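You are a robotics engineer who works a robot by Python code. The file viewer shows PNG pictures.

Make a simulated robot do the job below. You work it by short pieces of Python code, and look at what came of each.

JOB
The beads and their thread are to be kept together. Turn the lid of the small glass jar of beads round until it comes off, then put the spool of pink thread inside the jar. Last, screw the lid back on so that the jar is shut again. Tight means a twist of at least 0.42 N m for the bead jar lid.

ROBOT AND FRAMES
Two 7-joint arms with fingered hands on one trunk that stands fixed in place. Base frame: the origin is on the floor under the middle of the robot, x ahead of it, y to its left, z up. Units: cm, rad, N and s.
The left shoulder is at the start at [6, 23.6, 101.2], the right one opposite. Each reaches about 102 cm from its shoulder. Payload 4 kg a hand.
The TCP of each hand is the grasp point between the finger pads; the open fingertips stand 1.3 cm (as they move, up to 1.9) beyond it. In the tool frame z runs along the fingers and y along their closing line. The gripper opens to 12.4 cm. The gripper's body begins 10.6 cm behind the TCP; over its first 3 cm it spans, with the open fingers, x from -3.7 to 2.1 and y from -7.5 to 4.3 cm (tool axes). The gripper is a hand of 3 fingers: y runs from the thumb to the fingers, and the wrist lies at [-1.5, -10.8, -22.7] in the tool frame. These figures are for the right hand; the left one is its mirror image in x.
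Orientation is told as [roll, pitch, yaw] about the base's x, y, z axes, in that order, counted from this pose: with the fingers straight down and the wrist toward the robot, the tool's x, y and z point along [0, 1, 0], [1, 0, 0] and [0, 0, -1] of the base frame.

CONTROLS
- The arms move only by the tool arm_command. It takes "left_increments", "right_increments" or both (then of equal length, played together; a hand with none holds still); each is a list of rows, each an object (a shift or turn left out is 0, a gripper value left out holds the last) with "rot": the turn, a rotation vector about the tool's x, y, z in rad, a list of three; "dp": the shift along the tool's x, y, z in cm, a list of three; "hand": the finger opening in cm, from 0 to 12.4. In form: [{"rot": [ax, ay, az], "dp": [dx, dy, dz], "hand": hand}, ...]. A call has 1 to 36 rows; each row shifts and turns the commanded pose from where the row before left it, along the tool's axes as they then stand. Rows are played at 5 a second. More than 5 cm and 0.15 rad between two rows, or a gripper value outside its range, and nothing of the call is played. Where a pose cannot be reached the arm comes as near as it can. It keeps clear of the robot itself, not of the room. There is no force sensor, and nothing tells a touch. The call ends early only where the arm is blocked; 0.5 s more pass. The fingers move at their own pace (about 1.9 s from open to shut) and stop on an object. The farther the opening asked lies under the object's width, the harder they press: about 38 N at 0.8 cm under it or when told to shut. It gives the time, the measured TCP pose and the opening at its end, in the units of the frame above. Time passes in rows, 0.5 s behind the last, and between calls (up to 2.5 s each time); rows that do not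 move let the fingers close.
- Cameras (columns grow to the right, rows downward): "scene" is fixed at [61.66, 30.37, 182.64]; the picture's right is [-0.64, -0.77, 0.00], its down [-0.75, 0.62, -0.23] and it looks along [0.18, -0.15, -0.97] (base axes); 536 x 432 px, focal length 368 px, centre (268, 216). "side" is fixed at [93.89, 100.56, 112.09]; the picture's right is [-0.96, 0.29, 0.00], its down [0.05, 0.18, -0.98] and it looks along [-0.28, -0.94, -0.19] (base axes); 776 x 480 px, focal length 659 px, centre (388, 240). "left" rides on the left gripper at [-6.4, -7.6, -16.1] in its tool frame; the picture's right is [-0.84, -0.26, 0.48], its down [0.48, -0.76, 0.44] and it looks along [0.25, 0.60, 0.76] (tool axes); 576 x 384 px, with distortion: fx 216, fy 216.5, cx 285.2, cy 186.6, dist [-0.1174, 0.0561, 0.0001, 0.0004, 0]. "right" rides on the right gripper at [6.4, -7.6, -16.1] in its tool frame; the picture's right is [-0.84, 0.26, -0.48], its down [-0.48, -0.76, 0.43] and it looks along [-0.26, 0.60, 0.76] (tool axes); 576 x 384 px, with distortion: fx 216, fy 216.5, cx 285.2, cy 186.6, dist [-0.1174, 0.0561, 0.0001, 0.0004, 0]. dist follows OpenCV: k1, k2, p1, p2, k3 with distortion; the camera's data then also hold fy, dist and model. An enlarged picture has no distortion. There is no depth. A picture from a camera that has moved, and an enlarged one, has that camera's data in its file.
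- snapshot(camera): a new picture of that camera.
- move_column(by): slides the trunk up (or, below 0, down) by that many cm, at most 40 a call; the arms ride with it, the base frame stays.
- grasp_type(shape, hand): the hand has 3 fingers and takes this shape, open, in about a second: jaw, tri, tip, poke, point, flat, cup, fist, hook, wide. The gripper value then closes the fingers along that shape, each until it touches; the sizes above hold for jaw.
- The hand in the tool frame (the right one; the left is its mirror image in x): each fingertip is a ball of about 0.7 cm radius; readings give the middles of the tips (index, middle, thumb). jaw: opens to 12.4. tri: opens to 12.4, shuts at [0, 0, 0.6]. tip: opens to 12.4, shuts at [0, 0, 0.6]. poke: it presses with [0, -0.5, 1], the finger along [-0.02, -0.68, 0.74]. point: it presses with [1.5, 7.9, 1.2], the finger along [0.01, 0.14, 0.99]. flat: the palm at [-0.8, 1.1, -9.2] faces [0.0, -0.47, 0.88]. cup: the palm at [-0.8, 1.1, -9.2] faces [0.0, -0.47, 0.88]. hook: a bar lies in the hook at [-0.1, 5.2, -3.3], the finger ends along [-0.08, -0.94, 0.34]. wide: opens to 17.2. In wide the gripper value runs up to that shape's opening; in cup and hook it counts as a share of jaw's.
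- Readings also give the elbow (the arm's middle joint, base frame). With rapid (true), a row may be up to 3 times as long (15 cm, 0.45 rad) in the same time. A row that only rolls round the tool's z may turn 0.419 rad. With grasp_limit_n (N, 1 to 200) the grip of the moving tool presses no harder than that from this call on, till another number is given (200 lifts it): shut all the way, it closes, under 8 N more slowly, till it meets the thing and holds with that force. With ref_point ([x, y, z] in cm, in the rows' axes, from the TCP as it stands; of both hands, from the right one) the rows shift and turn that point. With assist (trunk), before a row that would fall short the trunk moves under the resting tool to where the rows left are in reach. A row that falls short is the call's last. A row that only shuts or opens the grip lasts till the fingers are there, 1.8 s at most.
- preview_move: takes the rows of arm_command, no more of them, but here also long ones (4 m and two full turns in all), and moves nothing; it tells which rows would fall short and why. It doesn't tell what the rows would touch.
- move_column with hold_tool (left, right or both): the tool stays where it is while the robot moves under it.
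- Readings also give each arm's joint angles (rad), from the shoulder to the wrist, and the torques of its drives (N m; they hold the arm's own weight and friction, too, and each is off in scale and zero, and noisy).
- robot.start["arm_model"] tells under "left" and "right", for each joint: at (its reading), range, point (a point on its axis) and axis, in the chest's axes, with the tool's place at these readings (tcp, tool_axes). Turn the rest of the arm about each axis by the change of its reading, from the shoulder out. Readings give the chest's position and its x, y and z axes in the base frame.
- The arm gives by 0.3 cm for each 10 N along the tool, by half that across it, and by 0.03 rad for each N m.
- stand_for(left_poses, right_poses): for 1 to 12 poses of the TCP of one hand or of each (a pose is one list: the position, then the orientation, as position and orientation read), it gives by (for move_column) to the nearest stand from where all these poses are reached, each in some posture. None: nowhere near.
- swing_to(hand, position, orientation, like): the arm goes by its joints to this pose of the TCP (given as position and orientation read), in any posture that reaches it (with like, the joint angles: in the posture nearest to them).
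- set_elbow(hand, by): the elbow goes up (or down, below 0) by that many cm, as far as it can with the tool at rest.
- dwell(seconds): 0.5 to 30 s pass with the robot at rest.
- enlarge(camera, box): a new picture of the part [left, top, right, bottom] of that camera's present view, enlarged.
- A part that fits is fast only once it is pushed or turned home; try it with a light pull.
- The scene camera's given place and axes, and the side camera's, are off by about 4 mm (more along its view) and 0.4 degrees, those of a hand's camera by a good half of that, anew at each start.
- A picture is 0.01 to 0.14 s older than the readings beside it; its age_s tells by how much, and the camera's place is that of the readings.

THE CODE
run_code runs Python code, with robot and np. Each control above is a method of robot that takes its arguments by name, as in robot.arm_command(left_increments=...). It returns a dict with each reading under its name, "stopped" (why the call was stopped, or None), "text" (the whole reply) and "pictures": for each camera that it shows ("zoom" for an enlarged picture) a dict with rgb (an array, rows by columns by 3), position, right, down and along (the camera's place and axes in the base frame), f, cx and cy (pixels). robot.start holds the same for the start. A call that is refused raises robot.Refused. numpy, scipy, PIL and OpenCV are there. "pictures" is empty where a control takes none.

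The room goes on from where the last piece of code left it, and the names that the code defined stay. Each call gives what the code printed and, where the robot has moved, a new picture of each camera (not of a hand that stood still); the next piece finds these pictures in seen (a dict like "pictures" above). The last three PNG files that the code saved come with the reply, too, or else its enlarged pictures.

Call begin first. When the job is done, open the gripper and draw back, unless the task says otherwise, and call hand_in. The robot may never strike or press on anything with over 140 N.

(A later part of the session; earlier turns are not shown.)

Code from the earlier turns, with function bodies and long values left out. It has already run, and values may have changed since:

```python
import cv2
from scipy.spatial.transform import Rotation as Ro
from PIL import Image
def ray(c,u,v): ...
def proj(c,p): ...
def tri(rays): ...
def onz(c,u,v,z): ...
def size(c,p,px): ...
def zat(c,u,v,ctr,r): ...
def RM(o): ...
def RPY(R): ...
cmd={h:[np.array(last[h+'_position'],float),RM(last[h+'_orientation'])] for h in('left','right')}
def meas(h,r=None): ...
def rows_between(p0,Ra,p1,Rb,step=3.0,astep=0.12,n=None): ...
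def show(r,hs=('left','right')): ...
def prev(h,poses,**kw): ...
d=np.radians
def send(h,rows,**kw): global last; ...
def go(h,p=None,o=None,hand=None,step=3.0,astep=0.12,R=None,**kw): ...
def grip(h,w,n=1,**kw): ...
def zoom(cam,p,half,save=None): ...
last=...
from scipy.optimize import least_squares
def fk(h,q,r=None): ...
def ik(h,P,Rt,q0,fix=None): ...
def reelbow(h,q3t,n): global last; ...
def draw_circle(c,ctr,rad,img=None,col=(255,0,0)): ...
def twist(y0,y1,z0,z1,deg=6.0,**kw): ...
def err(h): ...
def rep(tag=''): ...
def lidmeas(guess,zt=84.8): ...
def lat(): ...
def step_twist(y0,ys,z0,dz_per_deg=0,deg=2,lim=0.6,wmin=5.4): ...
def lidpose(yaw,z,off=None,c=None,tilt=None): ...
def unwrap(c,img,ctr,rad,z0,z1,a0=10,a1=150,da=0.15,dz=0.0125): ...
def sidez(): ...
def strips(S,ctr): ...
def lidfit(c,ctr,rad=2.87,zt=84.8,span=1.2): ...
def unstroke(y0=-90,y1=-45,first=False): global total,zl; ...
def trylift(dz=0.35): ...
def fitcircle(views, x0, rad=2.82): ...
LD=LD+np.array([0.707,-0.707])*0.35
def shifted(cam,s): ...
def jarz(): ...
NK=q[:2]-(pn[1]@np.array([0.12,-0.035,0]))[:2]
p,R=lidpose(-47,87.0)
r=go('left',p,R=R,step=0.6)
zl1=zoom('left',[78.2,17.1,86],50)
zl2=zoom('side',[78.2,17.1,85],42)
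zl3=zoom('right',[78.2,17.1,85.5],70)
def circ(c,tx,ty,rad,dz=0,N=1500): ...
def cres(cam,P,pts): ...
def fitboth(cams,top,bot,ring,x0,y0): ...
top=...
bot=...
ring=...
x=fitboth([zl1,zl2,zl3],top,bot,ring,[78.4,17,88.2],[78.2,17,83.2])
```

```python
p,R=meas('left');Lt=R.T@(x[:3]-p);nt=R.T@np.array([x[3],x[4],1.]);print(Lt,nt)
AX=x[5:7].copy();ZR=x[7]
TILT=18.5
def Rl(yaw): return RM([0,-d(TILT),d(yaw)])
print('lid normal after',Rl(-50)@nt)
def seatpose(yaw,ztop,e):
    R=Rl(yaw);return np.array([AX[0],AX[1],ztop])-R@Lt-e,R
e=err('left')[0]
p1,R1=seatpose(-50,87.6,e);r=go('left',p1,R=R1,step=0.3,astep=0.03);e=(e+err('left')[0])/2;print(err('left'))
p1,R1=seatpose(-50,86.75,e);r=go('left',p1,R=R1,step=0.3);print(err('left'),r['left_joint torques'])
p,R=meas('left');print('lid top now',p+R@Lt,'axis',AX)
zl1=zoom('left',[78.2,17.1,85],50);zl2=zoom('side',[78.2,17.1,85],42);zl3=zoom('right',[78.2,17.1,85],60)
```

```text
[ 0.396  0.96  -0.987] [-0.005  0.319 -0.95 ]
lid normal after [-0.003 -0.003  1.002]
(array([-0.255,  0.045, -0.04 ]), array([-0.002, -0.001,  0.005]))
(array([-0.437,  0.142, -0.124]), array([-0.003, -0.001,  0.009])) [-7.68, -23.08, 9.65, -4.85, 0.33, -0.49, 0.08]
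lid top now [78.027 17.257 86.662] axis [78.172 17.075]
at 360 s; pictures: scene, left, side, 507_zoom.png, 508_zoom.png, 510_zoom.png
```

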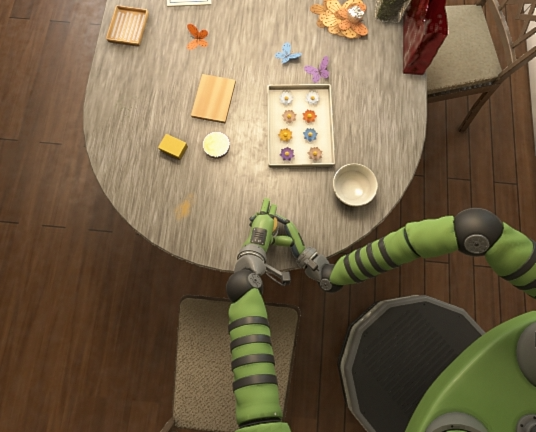

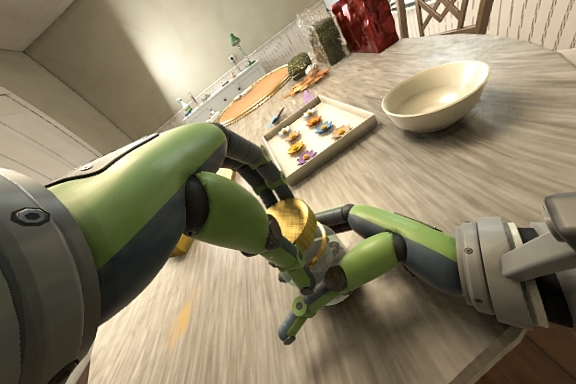

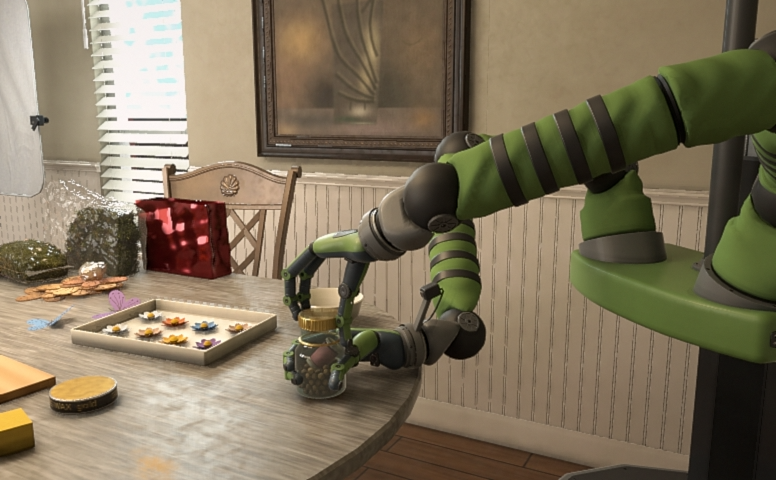

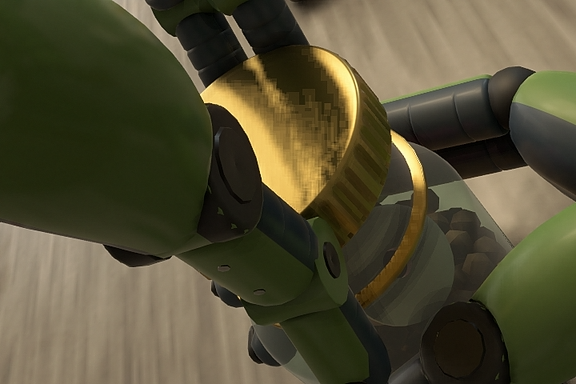

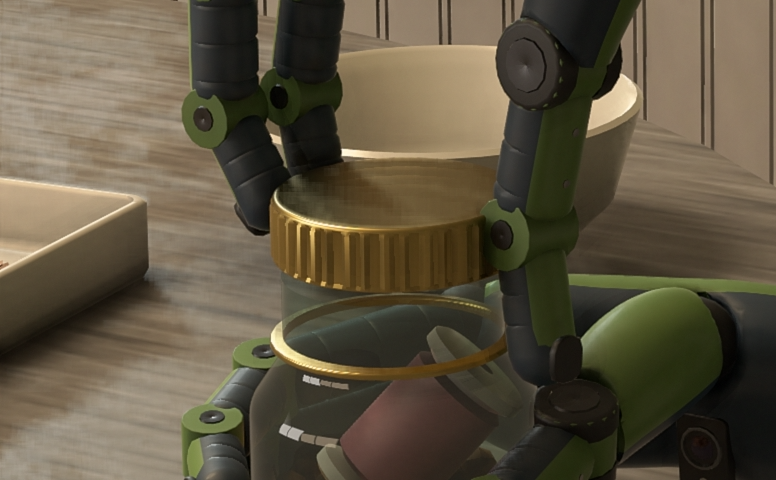

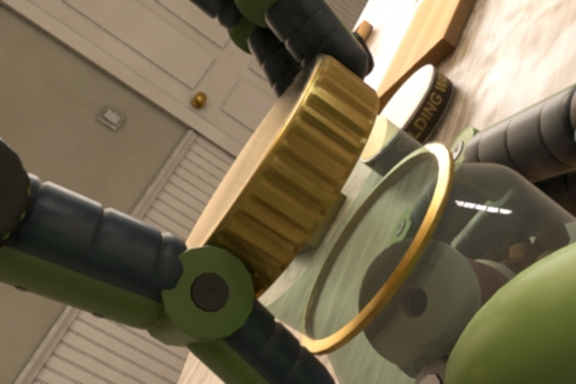

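```python
e=e+np.array([-0.08,0.1,-0.05])
base=np.array(last['left_joint torques']);baseR=np.array(last['right_joint torques'])
for zt in (86.5,86.25,86.0,85.75,85.55,85.4,85.25,85.1):
    p1,R1=seatpose(-50,zt,e);r=go('left',p1,R=R1,step=0.3)
    p,R=meas('left');dt=np.array(r['left_joint torques'])-base
    print(zt,'top',p+R@Lt,'dtau',dt,'R',err('right')[0],r['left_gripper_width'])
    if dt[1]>2.5: break
zl1=zoom('left',[78.2,17.1,85],50);zl2=zoom('side',[78.2,17.1,85],42);zl3=zoom('right',[78.2,17.1,85],60)
```

```text
86.5 top [78.167 17.087 86.402] dtau [-0.5  -0.26 -0.12 -0.58  0.02  0.16  0.01] R [-0.035 -0.006  0.104] 6.13
86.25 top [78.127 17.007 86.242] dtau [-0.19  0.42 -0.73  0.01 -0.04  0.24 -0.02] R [-0.035 -0.006  0.114] 6.13
86.0 top [78.187 17.067 86.192] dtau [ 0.55  1.28 -1.95  0.04 -0.21  0.08 -0.04] R [-0.035 -0.006  0.114] 6.07
85.75 top [78.226 17.096 86.063] dtau [ 0.84  3.06 -3.23  0.52 -0.42  0.2  -0.05] R [-0.025 -0.016  0.114] 6.07
at 365 s; pictures: scene, left, side, 517_zoom.png, 518_zoom.png, 520_zoom.png
```

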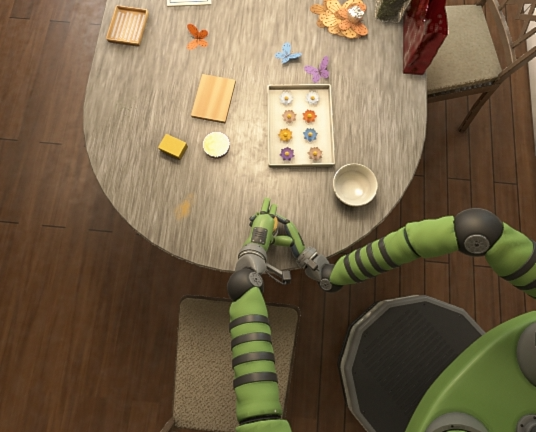

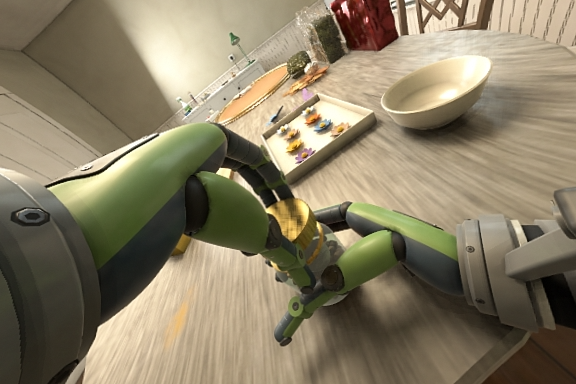

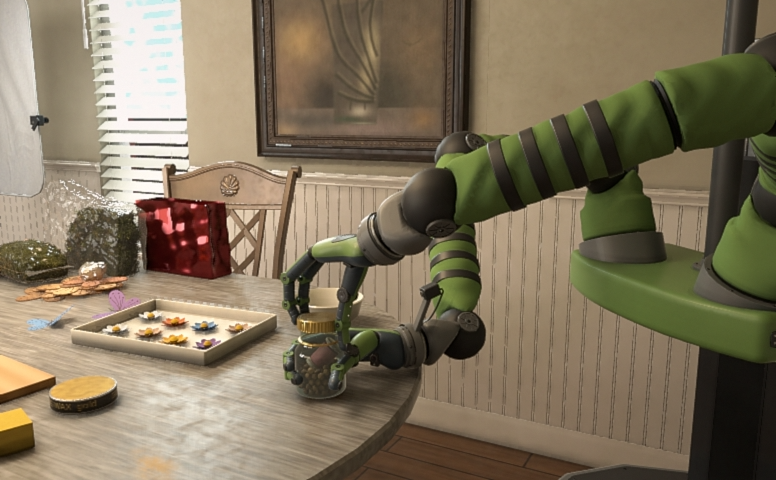

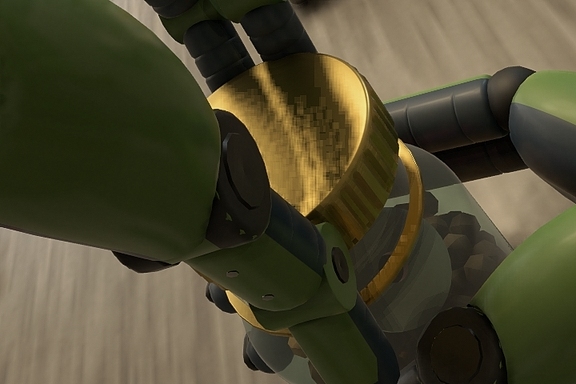

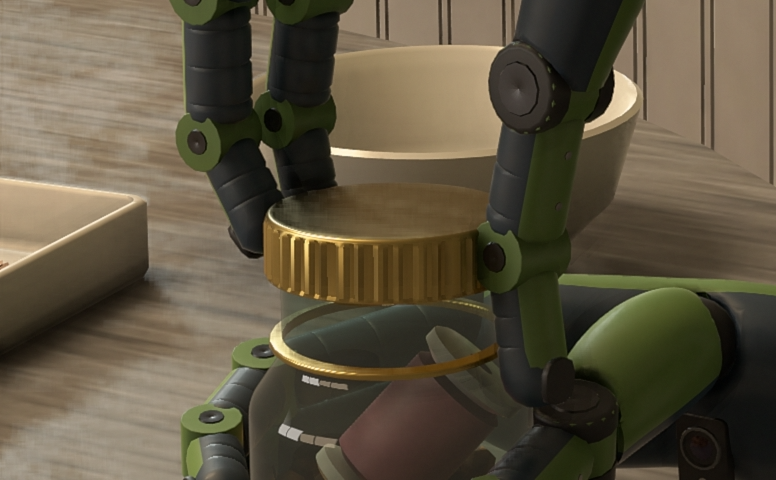

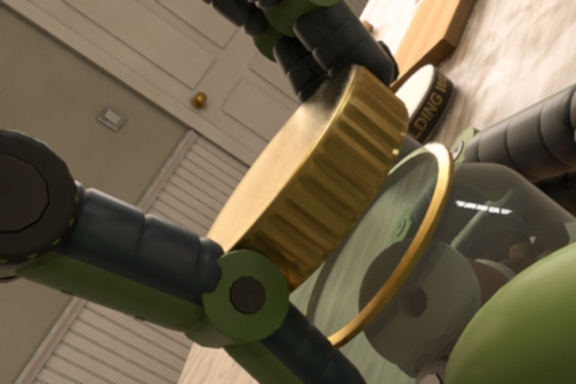

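```python
top=[[(208,98),(240,72),(275,56),(310,53),(345,65),(364,95),(366,125),(354,160),(332,192),(308,215)],
     [(267,217),(290,233),(330,240),(380,241),(430,238),(475,230),(480,190),(430,184),(380,183),(330,188),(290,200)],
     [(356,67),(350,95),(325,140),(290,190),(255,228),(228,250),(320,92),(280,135),(240,185),(212,228)]]
bot=[[(399,150),(394,183),(378,217),(355,243)],[(272,284),(300,296),(340,302),(390,303),(440,300),(480,292)],[(404,132),(385,172),(355,218),(320,262),(295,285)]]
ring=[[(402,150),(414,178),(416,210),(408,245),(390,275),(368,297)],
      [(276,340),(290,358),(330,371),(380,374),(440,370),(490,354),(490,310),(330,309),(295,322)],
      [(441,150),(445,185),(430,228),(400,277),(365,316),(335,338)]]
x2=fitboth([zl1,zl2,zl3],top,bot,ring,[78.2,17,86.1],[78.2,17,83.3])
```

```text
lid top [78.254 16.952 86.41 ] tilt deg [-1.336 -3.391] ring [78.246 17.176 83.445] res 0.7445863234939925
[[-0.028  0.011  0.073]
 [-0.066  0.226 -0.651]
 [ 0.302 -0.179 -0.737]]
at 365 s; pictures: a.png, b.png, c.png
```

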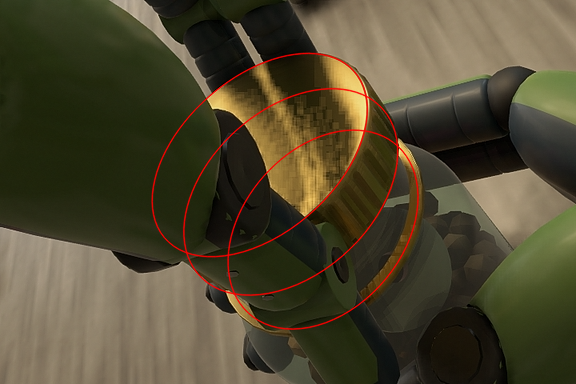

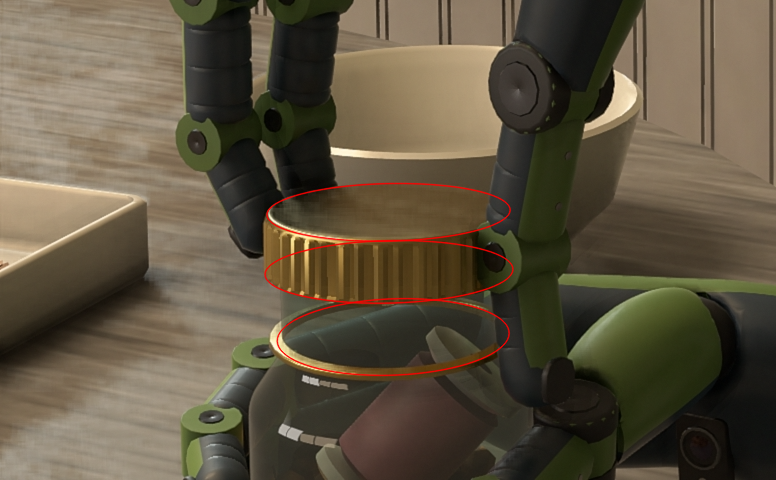

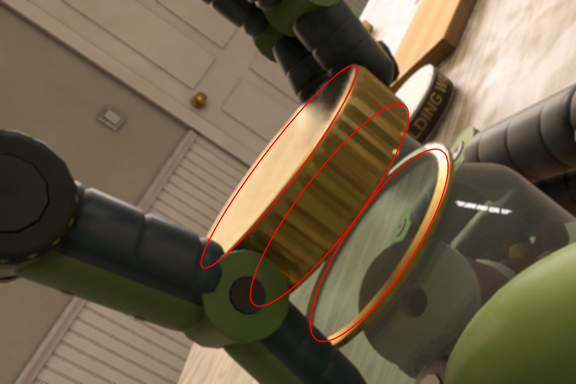

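```python
def rot_about(rv,pt,p=None,R=None):
    p=cmd['left'][0] if p is None else p;R=cmd['left'][1] if R is None else R
    Q=Ro.from_rotvec(rv).as_matrix();return pt+Q@(p-pt),Q@R
p,R=cmd['left'];r=go('left',p+[0,0,0.55],step=0.3)
p,R=cmd['left'];pb=p+R@Lt-[0,0,1.4]
p1,R1=rot_about([-d(2.6),d(0.9),0],pb);r=go('left',p1+[-0.05,0.15,0],R=R1,step=0.2,astep=0.02)
base=np.array(last['left_joint torques'])
def descend(steps,thr=2.5):
    for dz in steps:
        p,R=cmd['left'];r=go('left',p+[0,0,-dz],step=0.3)
        p,R=meas('left');dt=np.array(r['left_joint torques'])-base
        print(round((cmd['left'][0]+cmd['left'][1]@Lt)[2],2),'top',p+R@Lt,'dtau',dt,'R',err('right')[0],r['left_gripper_width'])
        if dt[1]>thr: break
p,R=meas('left');print(p+R@Lt)
descend([0.2,0.2,0.2,0.2,0.2,0.15,0.15])
zl1=zoom('left',[78.2,17.1,85],50);zl2=zoom('side',[78.2,17.1,85],42);zl3=zoom('right',[78.2,17.1,85],60)
```

```text
[78.166 17.347 86.338]
86.18 top [78.196 17.257 86.048] dtau [ 0.34  0.21 -0.42  0.21 -0.11 -0.08  0.01] R [-0.025 -0.006  0.114] 6.12
85.98 top [78.026 17.297 85.818] dtau [-0.07 -0.04 -0.57  0.5  -0.17 -0.17  0.02] R [-0.025 -0.006  0.114] 6.13
85.78 top [78.206 17.387 85.818] dtau [ 0.27 -0.04 -0.73  0.15 -0.15 -0.18 -0.02] R [-0.025 -0.006  0.114] 6.13
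85.58 top [78.136 17.197 85.498] dtau [-0.28  0.11 -0.35  0.81 -0.05  0.01  0.04] R [-0.045 -0.016  0.104] 6.13
85.38 top [78.316 17.257 85.118] dtau [-0.04  0.62 -1.37  0.5  -0.22  0.18  0.07] R [-0.045 -0.026  0.114] 6.13
85.23 top [78.326 17.247 85.088] dtau [ 1.04  1.98 -2.02  0.7  -0.42  0.04 -0.09] R [-0.035 -0.026  0.114] 6.09
85.08 top [78.315 17.265 85.069] dtau [ 2.    2.78 -3.07  1.63 -0.56  0.3  -0.11] R [-0.045 -0.016  0.114] 6.08
at 374 s; pictures: scene, left, side, 532_zoom.png, 533_zoom.png, 535_zoom.png
```

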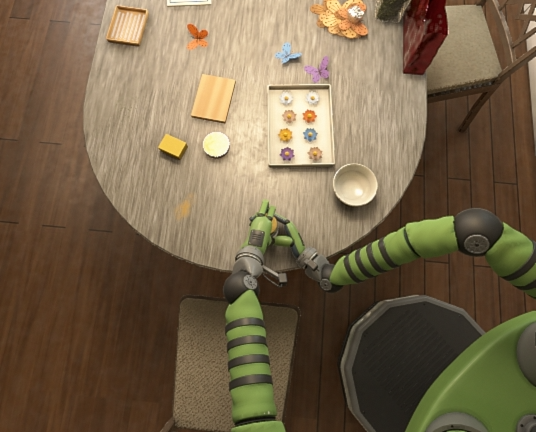

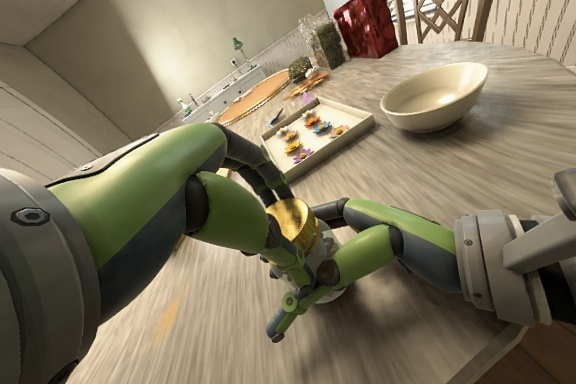

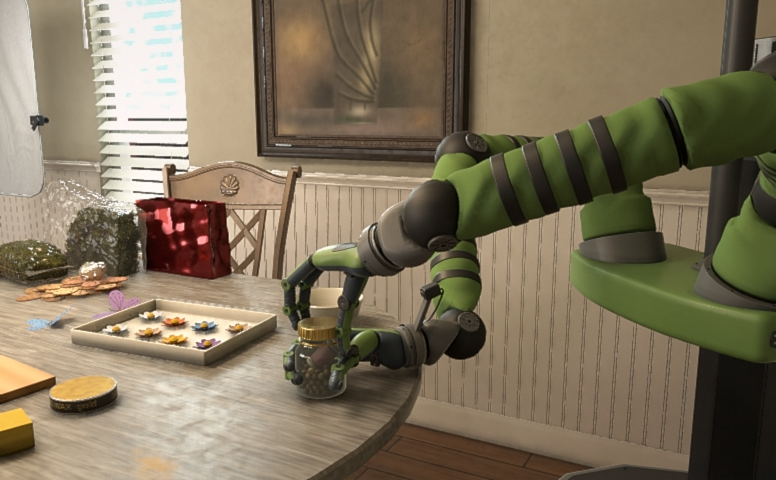

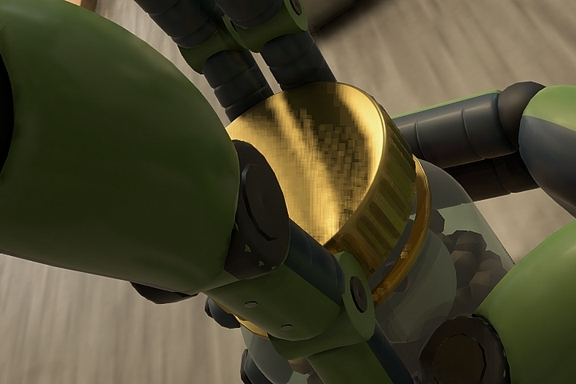

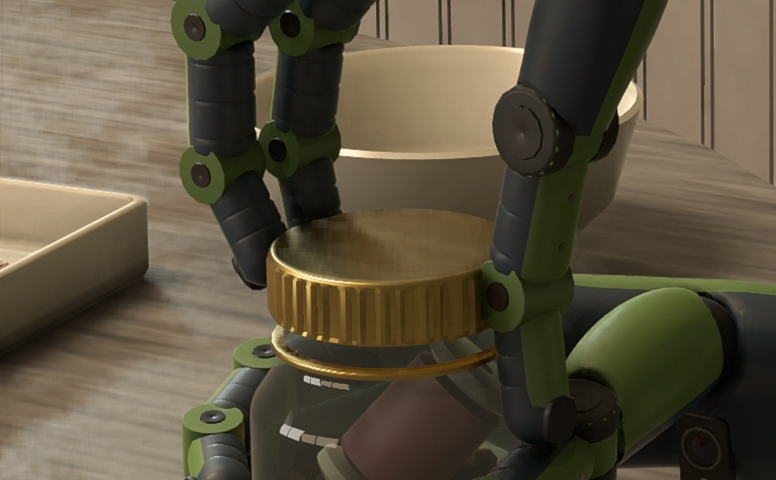

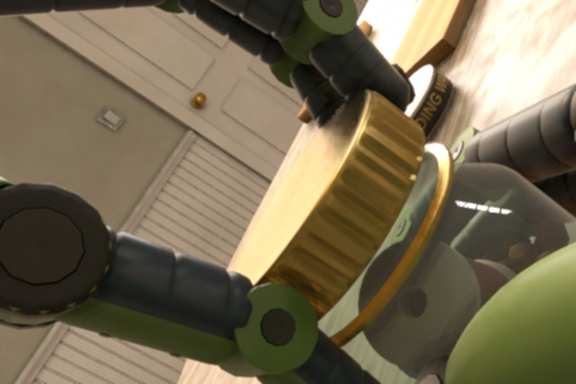

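```python
CC=cmd['left'][0]+cmd['left'][1]@Lt+[-0.07,-0.1,0];print(CC)
def spin(dy,dz=0,deg=3.5):
    n=max(1,int(np.ceil(abs(dy)/deg)));rows=[];p0,Ra=cmd['left'];P,R=cmd['left']
    for s in np.linspace(0,1,n+1)[1:]:
        p1,Rb=rot_about([0,0,d(dy*s)],CC,P,R);p1=p1+[0,0,dz*s]
        rows+=rows_between(p0,Ra,p1,Rb,n=1);p0,Ra=p1,Rb
    r=send('left',rows);eL,eR=err('left'),err('right')
    print(round(np.degrees(RPY(cmd['left'][1])[2]),1),'L',eL[0],'yaw',round(eL[1][2],3),'| R',eR[0],'yaw',round(eR[1][2],3),'w',r['left_gripper_width'],r['right_gripper_width'],'lat',round(lat(),2),r['left_joint torques'])
    return r
S=[sidez()]
for dy in (-8,-12,-12,-12): spin(dy,-0.3*abs(dy)/360)
S.append(sidez());tight=44
Image.fromarray(np.hstack([s['rgb'][:,150:650] for s in S])).save('a.png')
zc=zoom('right',[78.2,17.1,85],60);Image.fromarray(zc['rgb']).save('b.png')
```

```text
[78.446 17.119 85.083]
-57.2 L [-0.4    0.078  0.061] yaw 0.006 | R [-0.025 -0.026  0.114] yaw -0.001 w 6.01 7.08 lat 0.14 [-7.18, -20.71, 7.33, -3.6, -0.13, -0.01, -0.06]
-69.2 L [-0.303  0.102  0.171] yaw 0.005 | R [-0.035 -0.016  0.114] yaw 0.0 w 6.05 7.08 lat 0.36 [-7.68, -22.17, 6.59, -2.9, -0.08, 0.08, -0.04]
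-81.2 L [-0.237  0.005  0.171] yaw 0.006 | R [-0.045 -0.016  0.114] yaw -0.002 w 6.06 7.08 lat 0.36 [-8.47, -22.92, 6.19, -2.05, 0.12, 0.33, 0.01]
-93.2 L [-0.3    0.062  0.121] yaw 0.003 | R [-0.035 -0.006  0.114] yaw -0.002 w 6.05 7.08 lat 0.36 [-8.08, -24.18, 3.84, -2.63, -0.15, 0.18, -0.09]
at 382 s; pictures: scene, left, side, a.png, b.png
```

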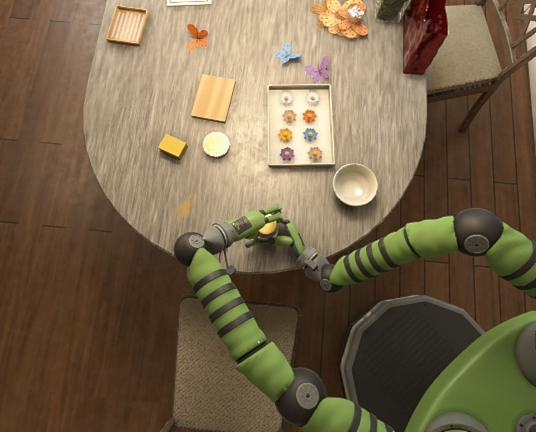

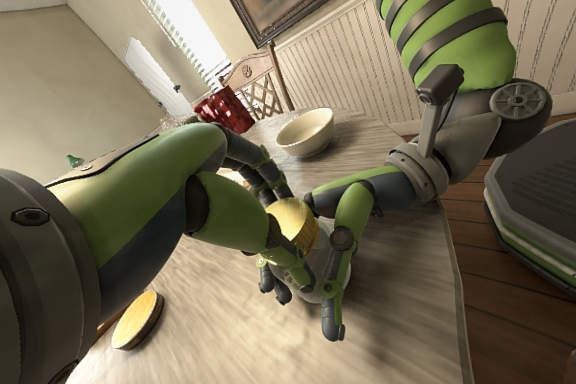

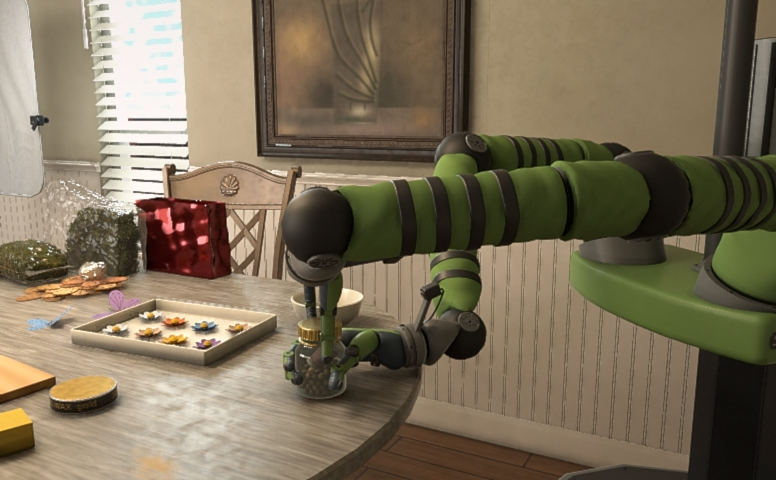

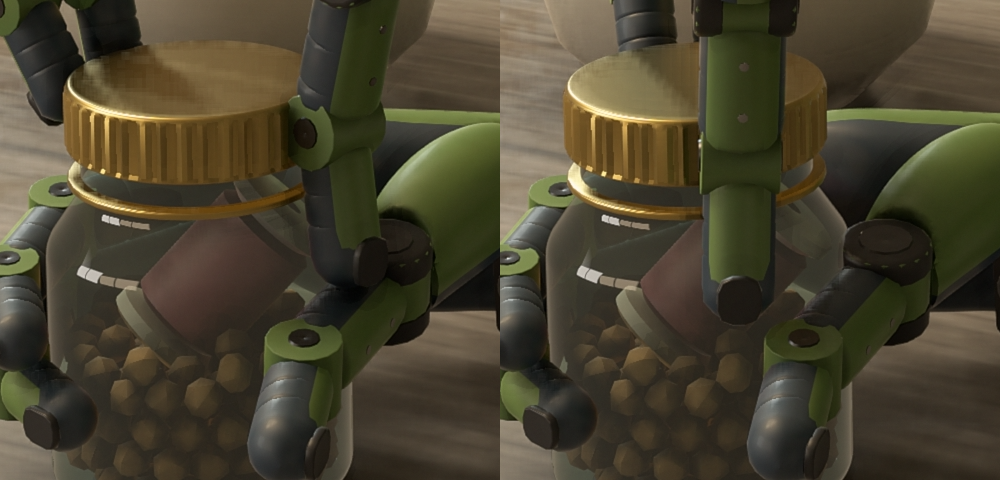

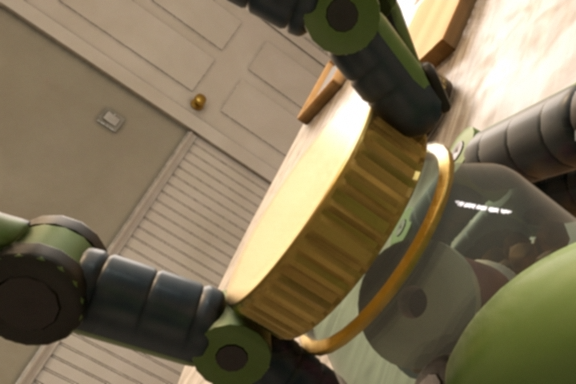

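```python
r=grip('left',8.6,2,grasp_limit_n=200)
TILT=14.0;OFF=0.55;LC=np.array([78.47,17.1]);zl=84.05
p,R=lidpose(-92,zl);r=go('left',p,R=R,step=0.3,astep=0.04)
ya_=[-92]
def tstroke(y0=-46,y1=-92,force=20,thr=0.010,n=4):
    global zl,tight
    grip('left',8.6,2);twist(ya_[0],y0,zl,zl,deg=7)
    r=grip('left',0.0,1,grasp_limit_n=7)
    r=grip('left',5.0,2,grasp_limit_n=force);print('closed',r['left_fingertips'],round(lat(),2))
    assert abs(lat())<0.7
    ya=y0;zz=zl-0.1;stop=False
    for y in np.linspace(y0,y1,n+1)[1:]:
        y_,zz=step_twist(ya,[float(y)],zz,dz_per_deg=0.3/360,deg=4,lim=0.8,wmin=5.4);tight+=ya-y;ya=float(y)
        if err('right')[1][2]<-thr or abs(lat())>0.8: stop=True;break
    zl=zz+0.1;ya_[0]=ya;print('turned',tight)
    return sidez(),stop
S=[]
for i in range(3):
    s,stop=tstroke(n=2);S.append(s)
    if stop: break
Image.fromarray(np.hstack([s['rgb'][:,170:580] for s in S])).save('a.png')
zc=zoom('right',[78.2,17.1,85],60);Image.fromarray(zc['rgb']).save('b.png')
```

```text
closed [[-0.78, 3.75, 0.53], [0.9, 3.93, 0.5], [-0.04, -3.68, 0.79]] 0.33
-69.0 L [-0.413  0.107 -0.131] yaw 0.007 | R [-0.025 -0.006  0.114] yaw 0.0 w 6.25 7.04 lat -0.05 [[-0.89, 3.72, 0.49], [0.88, 3.69, 0.45], [-0.04, -3.68, 0.79]] [0.67, -0.27, 0.02]
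-92.0 L [-0.219  0.19  -0.142] yaw 0.004 | R [-0.035  0.014  0.114] yaw -0.001 w 6.27 7.08 lat -0.45 [[-0.79, 3.94, 0.53], [0.88, 3.69, 0.45], [-0.07, -3.73, 0.81]] [0.49, 0.29, 0.06]
turned 90.0
closed [[-0.9, 3.9, 0.54], [0.96, 3.86, 0.49], [0.01, -3.59, 0.82]] -0.07
-69.0 L [-0.293  0.277 -0.073] yaw 0.008 | R [-0.035  0.004  0.114] yaw -0.003 w 6.34 7.08 lat -0.05 [[-0.84, 3.89, 0.44], [0.96, 3.86, 0.49], [0.01, -3.59, 0.82]] [0.49, -0.01, 0.1]
-92.0 L [-0.059  0.19  -0.123] yaw 0.006 | R [-0.035  0.014  0.114] yaw -0.003 w 6.37 7.08 lat -0.2 [[-0.75, 3.97, 0.5], [0.96, 3.86, 0.49], [0.01, -3.59, 0.82]] [0.44, 0.2, 0.02]
turned 136.0
closed [[-0.86, 3.88, 0.48], [0.91, 3.78, 0.45], [-0.01, -3.75, 0.77]] -0.18
-69.0 L [-0.173  0.107 -0.094] yaw 0.006 | R [-0.065  0.004  0.114] yaw -0.006 w 6.12 7.08 lat -0.27 [[-0.86, 3.88, 0.48], [0.98, 3.73, 0.54], [-0.02, -3.82, 0.71]] [0.47, 0.42, 0.18]
-92.0 L [-0.149  0.06  -0.075] yaw 0.004 | R [-0.005  0.134  0.124] yaw -0.006 w 6.1 7.07 lat -0.27 [[-0.86, 3.88, 0.48], [0.98, 3.73, 0.54], [-0.02, -3.82, 0.71]] [0.53, 0.59, 0.1]
turned 182.0
at 415 s; pictures: scene, left, side, a.png, b.png
```

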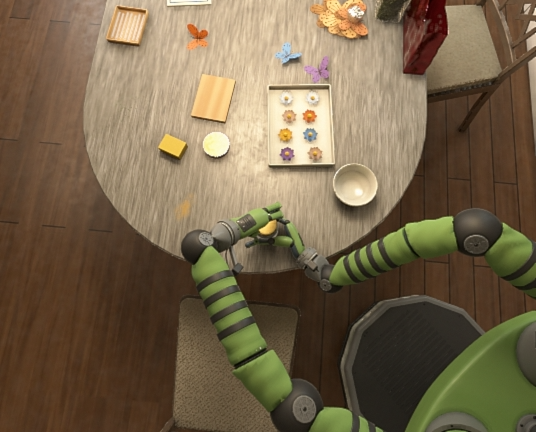

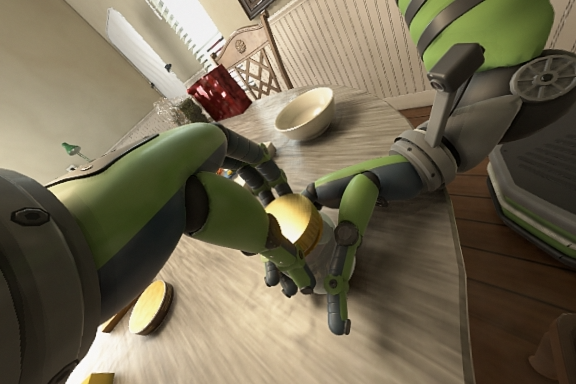

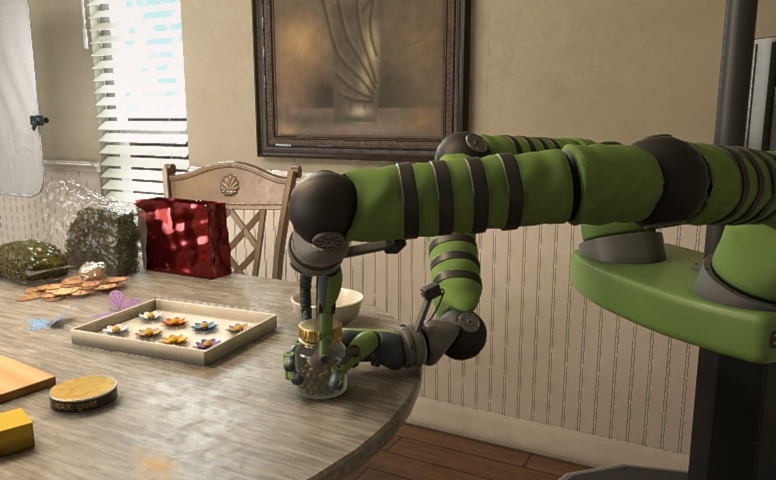

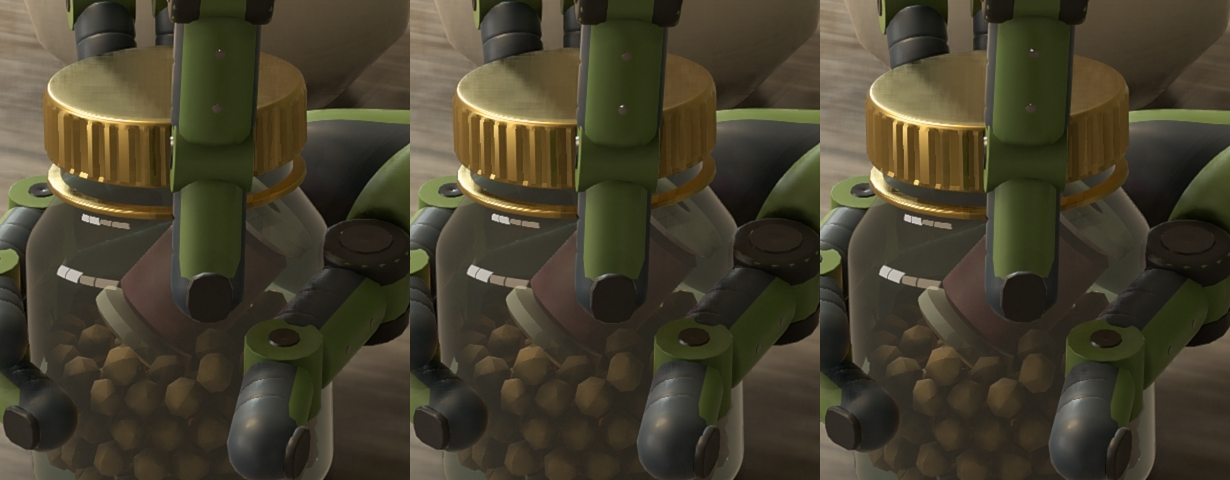

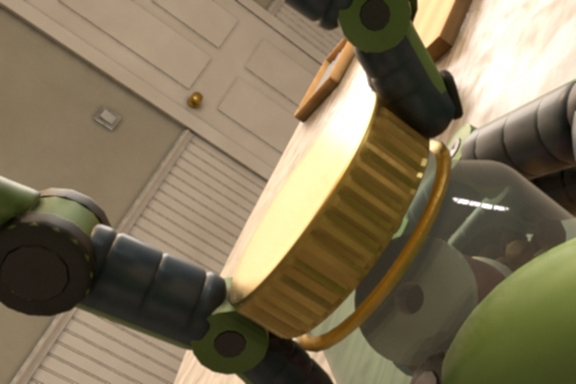

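```python
r=grip('left',8.8,2,grasp_limit_n=200)
r=grip('right',0.0,6,grasp_limit_n=200);rep();print(r['right_fingertips'])
p,R=lidpose(-92,89);r=go('left',p,R=R,step=1.2)
r=go('left',[LC[0],LC[1],90.3],[0,0,d(-60)],hand=12.4);r=grip('left',12.4,1);rep()
q2,c2,im=lidmeas([78.2,17.1]);s0=jarz()
Image.fromarray(im).save('a.png');Image.fromarray(s0['rgb']).save('b.png')
```

```text
t 419.8 L [-0.139  0.21  -0.165] [-0.006  0.001  0.002] 8.68 tau [0.93, 0.12, 0.14] | R [-0.005  0.134  0.074] [-0.001 -0.003 -0.002] 7.07 tau [-0.18, -0.61, -0.07]
[[0.69, 3.49, 0.23], [-0.93, 2.37, 0.3], [-0.09, -3.08, 1.01]]
 t 423.4 L [-0.31  0.33 -0.05] [-0.005  0.004  0.002] 11.85 tau [0.52, -0.29, 0.05] | R [-0.005  0.114  0.074] [-0.001 -0.003 -0.002] 7.07 tau [-0.25, -0.45, -0.06]
lid [78.231 16.972] resid 4.016 rel to tcp [ 0.071 -0.458] => cmd [78.541 16.642]
at 425 s; pictures: scene, left, side, a.png, b.png
```

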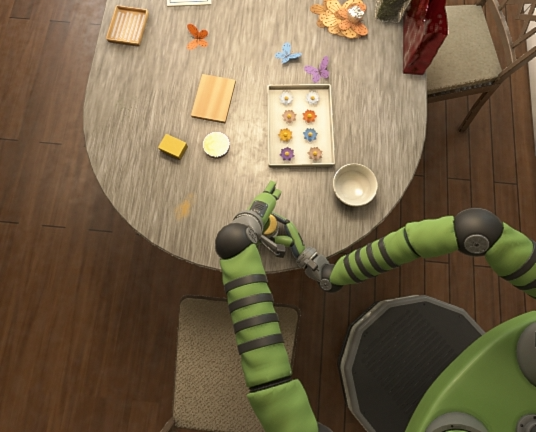

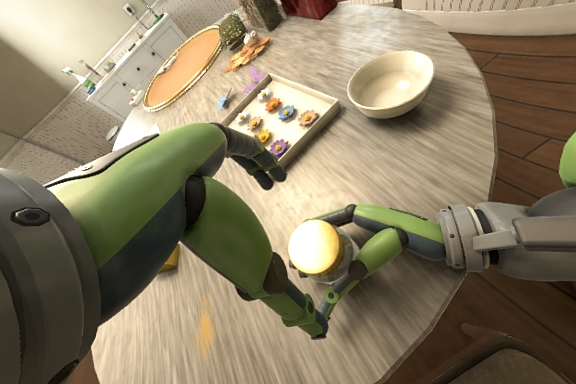

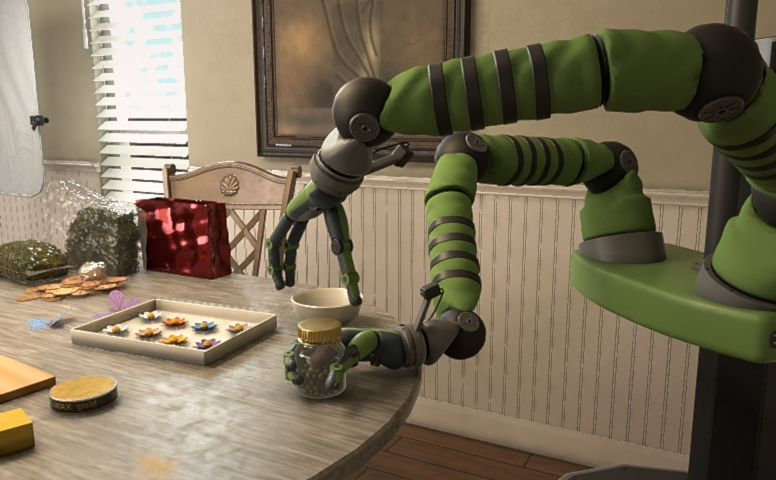

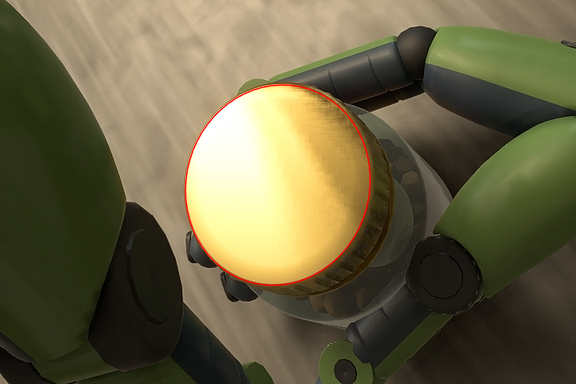

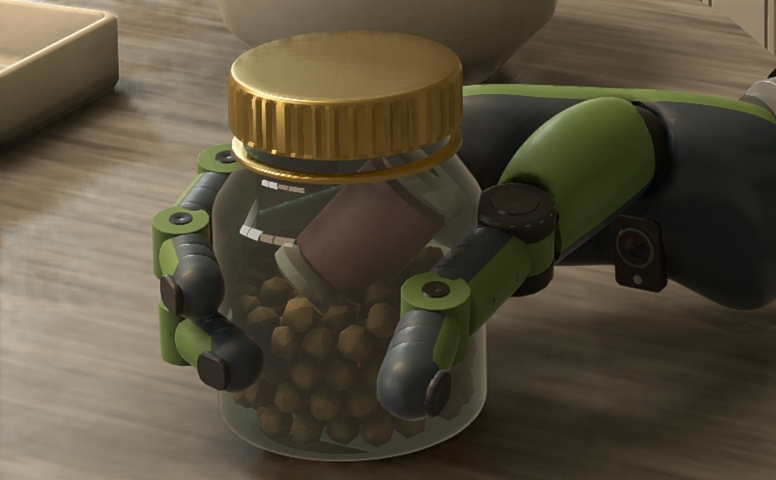

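```python
LC=np.array([78.45,16.9]);print(zl)
zl=83.85
p,R=lidpose(-46,88);r=go('left',p,R=R,hand=8.8,step=1)
p,R=lidpose(-46,zl);r=go('left',p,R=R,step=0.9);rep();ya_=[-46]
S=[]
for i in range(2):
    s,stop=tstroke(force=200,thr=0.0125,n=7);S.append(s)
    if stop: break
Image.fromarray(np.hstack([s['rgb'][:,100:620] for s in S])).save('a.png')
zc=zoom('right',[78.2,17.1,85],60);Image.fromarray(zc['rgb']).save('b.png')
```

```text
83.93500000000002
 t 430.2 L [-0.148  0.234 -0.12 ] [-0.002  0.007  0.004] 8.69 tau [0.25, -0.7, 0.06] | R [0.005 0.114 0.074] [-0.001 -0.003 -0.002] 7.07 tau [-0.27, -0.41, -0.07]
closed [[-0.9, 3.84, 0.56], [0.91, 3.81, 0.54], [0.05, -3.42, 0.92]] -0.05
-52.57142857142857 L [-0.346  0.193 -0.015] yaw 0.009 | R [0.085 0.134 0.074] yaw -0.005 w 7.59 7.08 lat 0.36 [[-0.79, 3.61, 0.5], [0.91, 3.81, 0.54], [0.0, -3.41, 0.86]] [0.01, -0.53, -0.26]
-59.14285714285714 L [-0.288  0.308 -0.039] yaw 0.01 | R [0.115 0.154 0.094] yaw -0.003 w 5.96 7.08 lat -0.04 [[-0.93, 3.84, 0.53], [0.98, 3.82, 0.61], [0.23, -3.46, 0.82]] [0.21, -0.91, 0.01]
-65.71428571428572 L [-0.314  0.309 -0.044] yaw 0.009 | R [0.085 0.144 0.094] yaw -0.001 w 5.95 7.08 lat -0.04 [[-0.93, 3.84, 0.53], [0.98, 3.82, 0.61], [0.16, -3.4, 0.77]] [0.3, -0.64, -0.05]
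-72.28571428571428 L [-0.263  0.426 -0.048] yaw 0.008 | R [0.065 0.164 0.074] yaw -0.001 w 6.14 7.08 lat -0.04 [[-0.93, 3.84, 0.53], [0.98, 3.82, 0.61], [-0.04, -3.37, 0.83]] [0.37, -0.53, 0.01]
-78.85714285714286 L [-0.314  0.38  -0.053] yaw 0.005 | R [0.055 0.134 0.084] yaw -0.001 w 6.13 7.08 lat 0.09 [[-0.76, 3.77, 0.52], [0.98, 3.82, 0.61], [0.01, -3.47, 0.79]] [0.81, -0.57, 0.06]
-85.42857142857143 L [-0.286  0.172 -0.067] yaw 0.012 | R [0.075 0.134 0.084] yaw -0.004 w 6.04 7.08 lat 0.02 [[-0.86, 3.75, 0.56], [0.84, 3.76, 0.56], [0.03, -3.45, 0.86]] [0.66, -0.43, -0.23]
-92.0 L [-0.239  0.17  -0.072] yaw 0.009 | R [0.065 0.144 0.084] yaw 0.0 w 6.08 7.08 lat 0.02 [[-0.86, 3.75, 0.56], [0.84, 3.76, 0.56], [-0.07, -3.35, 0.88]] [0.46, -0.28, -0.08]
turned 227.99999999999994
closed [[-0.94, 3.75, 0.54], [0.94, 3.75, 0.49], [0.16, -3.43, 0.79]] 0.0
-52.57142857142857 L [-0.296  0.283  0.084] yaw 0.014 | R [-0.065  0.124  0.134] yaw -0.003 w 7.5 7.08 lat -0.2 [[-0.88, 3.73, 0.51], [0.93, 3.62, 0.47], [-0.1, -3.53, 0.94]] [0.0, -0.61, -0.22]
-59.14285714285714 L [-0.208  0.168 -0.071] yaw 0.011 | R [-0.035  0.114  0.144] yaw -0.003 w 7.49 7.08 lat -0.2 [[-0.88, 3.73, 0.51], [0.93, 3.62, 0.47], [-0.03, -3.54, 0.93]] [0.18, -0.46, -0.02]
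-65.71428571428572 L [-0.224  0.189 -0.075] yaw 0.014 | R [-0.035  0.124  0.144] yaw -0.003 w 7.45 7.08 lat 0.05 [[-0.88, 3.73, 0.51], [1.01, 3.76, 0.66], [-0.03, -3.54, 0.93]] [0.05, -0.14, -0.15]
-72.28571428571428 L [-0.293  0.256  0.   ] yaw 0.011 | R [-0.035  0.124  0.144] yaw -0.009 w 7.46 7.08 lat 0.05 [[-0.88, 3.73, 0.51], [1.01, 3.76, 0.66], [-0.07, -3.62, 0.83]] [0.28, 0.23, -0.15]
-78.85714285714286 L [-0.284  0.23   0.066] yaw 0.019 | R [-0.045  0.104  0.144] yaw -0.015 w 6.21 7.08 lat -0.34 [[-0.73, 3.7, 0.5], [0.99, 3.51, 0.66], [-0.07, -3.62, 0.83]] [0.46, 0.85, -0.05]
turned 260.8571428571428
at 451 s; pictures: scene, left, side, a.png, b.png
```

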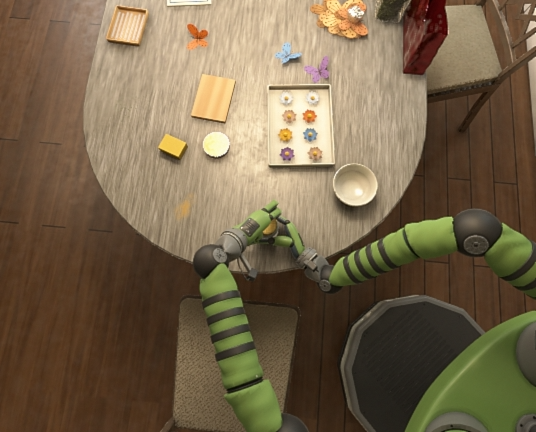

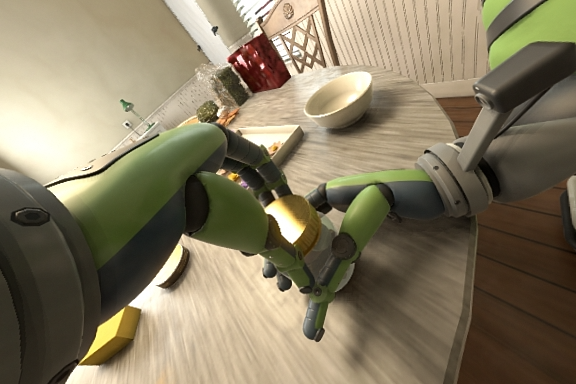

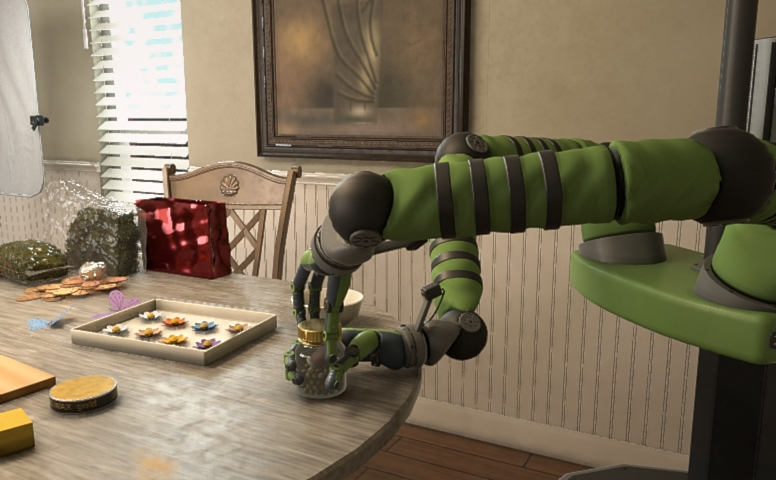

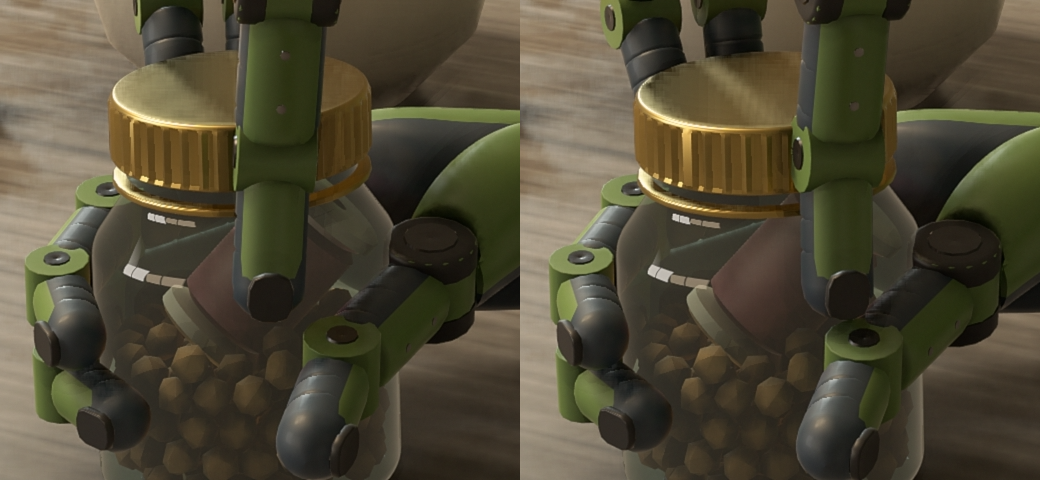

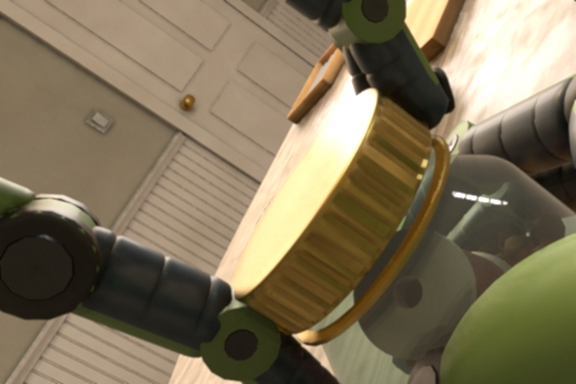

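```python
S=[sidez()];ya=ya_[0];zz=zl-0.1
for y in (-82,-85,-88,-91):
    ya,zz=step_twist(ya,[y],zz,deg=1.5,lim=0.8,wmin=5.4);S.append(sidez());print('   R tau',last['right_joint torques'])
    if err('right')[1][2]<-0.026 or abs(lat())>0.8: break
ya_[0]=ya
strips(S,[78.2,17.45])
Image.fromarray(S[-1]['rgb']).save('c.png')
```

```text
-82 L [-0.123  0.295  0.036] yaw 0.02 | R [-0.045  0.124  0.024] yaw -0.015 w 5.98 7.08 lat -0.4 [[-0.83, 3.73, 0.58], [0.99, 3.51, 0.66], [-0.05, -3.58, 0.81]] [0.47, 0.78, -0.09]
   R tau [-7.59, -25.2, 7.22, -3.38, -0.71, -0.23, -0.14]
-85 L [-0.162  0.232  0.076] yaw 0.022 | R [-0.045  0.124  0.024] yaw -0.018 w 5.85 7.08 lat -0.49 [[-0.68, 3.84, 0.6], [0.93, 3.57, 0.55], [-0.05, -3.58, 0.81]] [0.04, 1.11, -0.22]
   R tau [-7.66, -25.41, 7.74, -3.43, -0.53, -0.19, -0.21]
-88 L [-0.191  0.24   0.076] yaw 0.027 | R [-0.055  0.124  0.014] yaw -0.022 w 5.89 7.08 lat -0.47 [[-0.68, 3.84, 0.6], [0.96, 3.58, 0.7], [-0.08, -3.51, 0.8]] [0.09, 1.3, -0.26]
   R tau [-7.2, -25.78, 7.61, -3.67, -0.67, -0.1, -0.11]
-91 L [-0.22   0.24   0.066] yaw 0.019 | R [-0.045  0.104  0.034] yaw -0.022 w 5.75 7.08 lat -0.25 [[-0.52, 3.78, 0.59], [1.08, 3.64, 0.7], [-0.03, -3.68, 0.8]] [0.03, 1.26, -0.23]
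   R tau [-7.51, -26.11, 7.38, -2.81, -0.9, 0.1, -0.18]
at 458 s; pictures: scene, left, side, a.png, b.png, c.png
```

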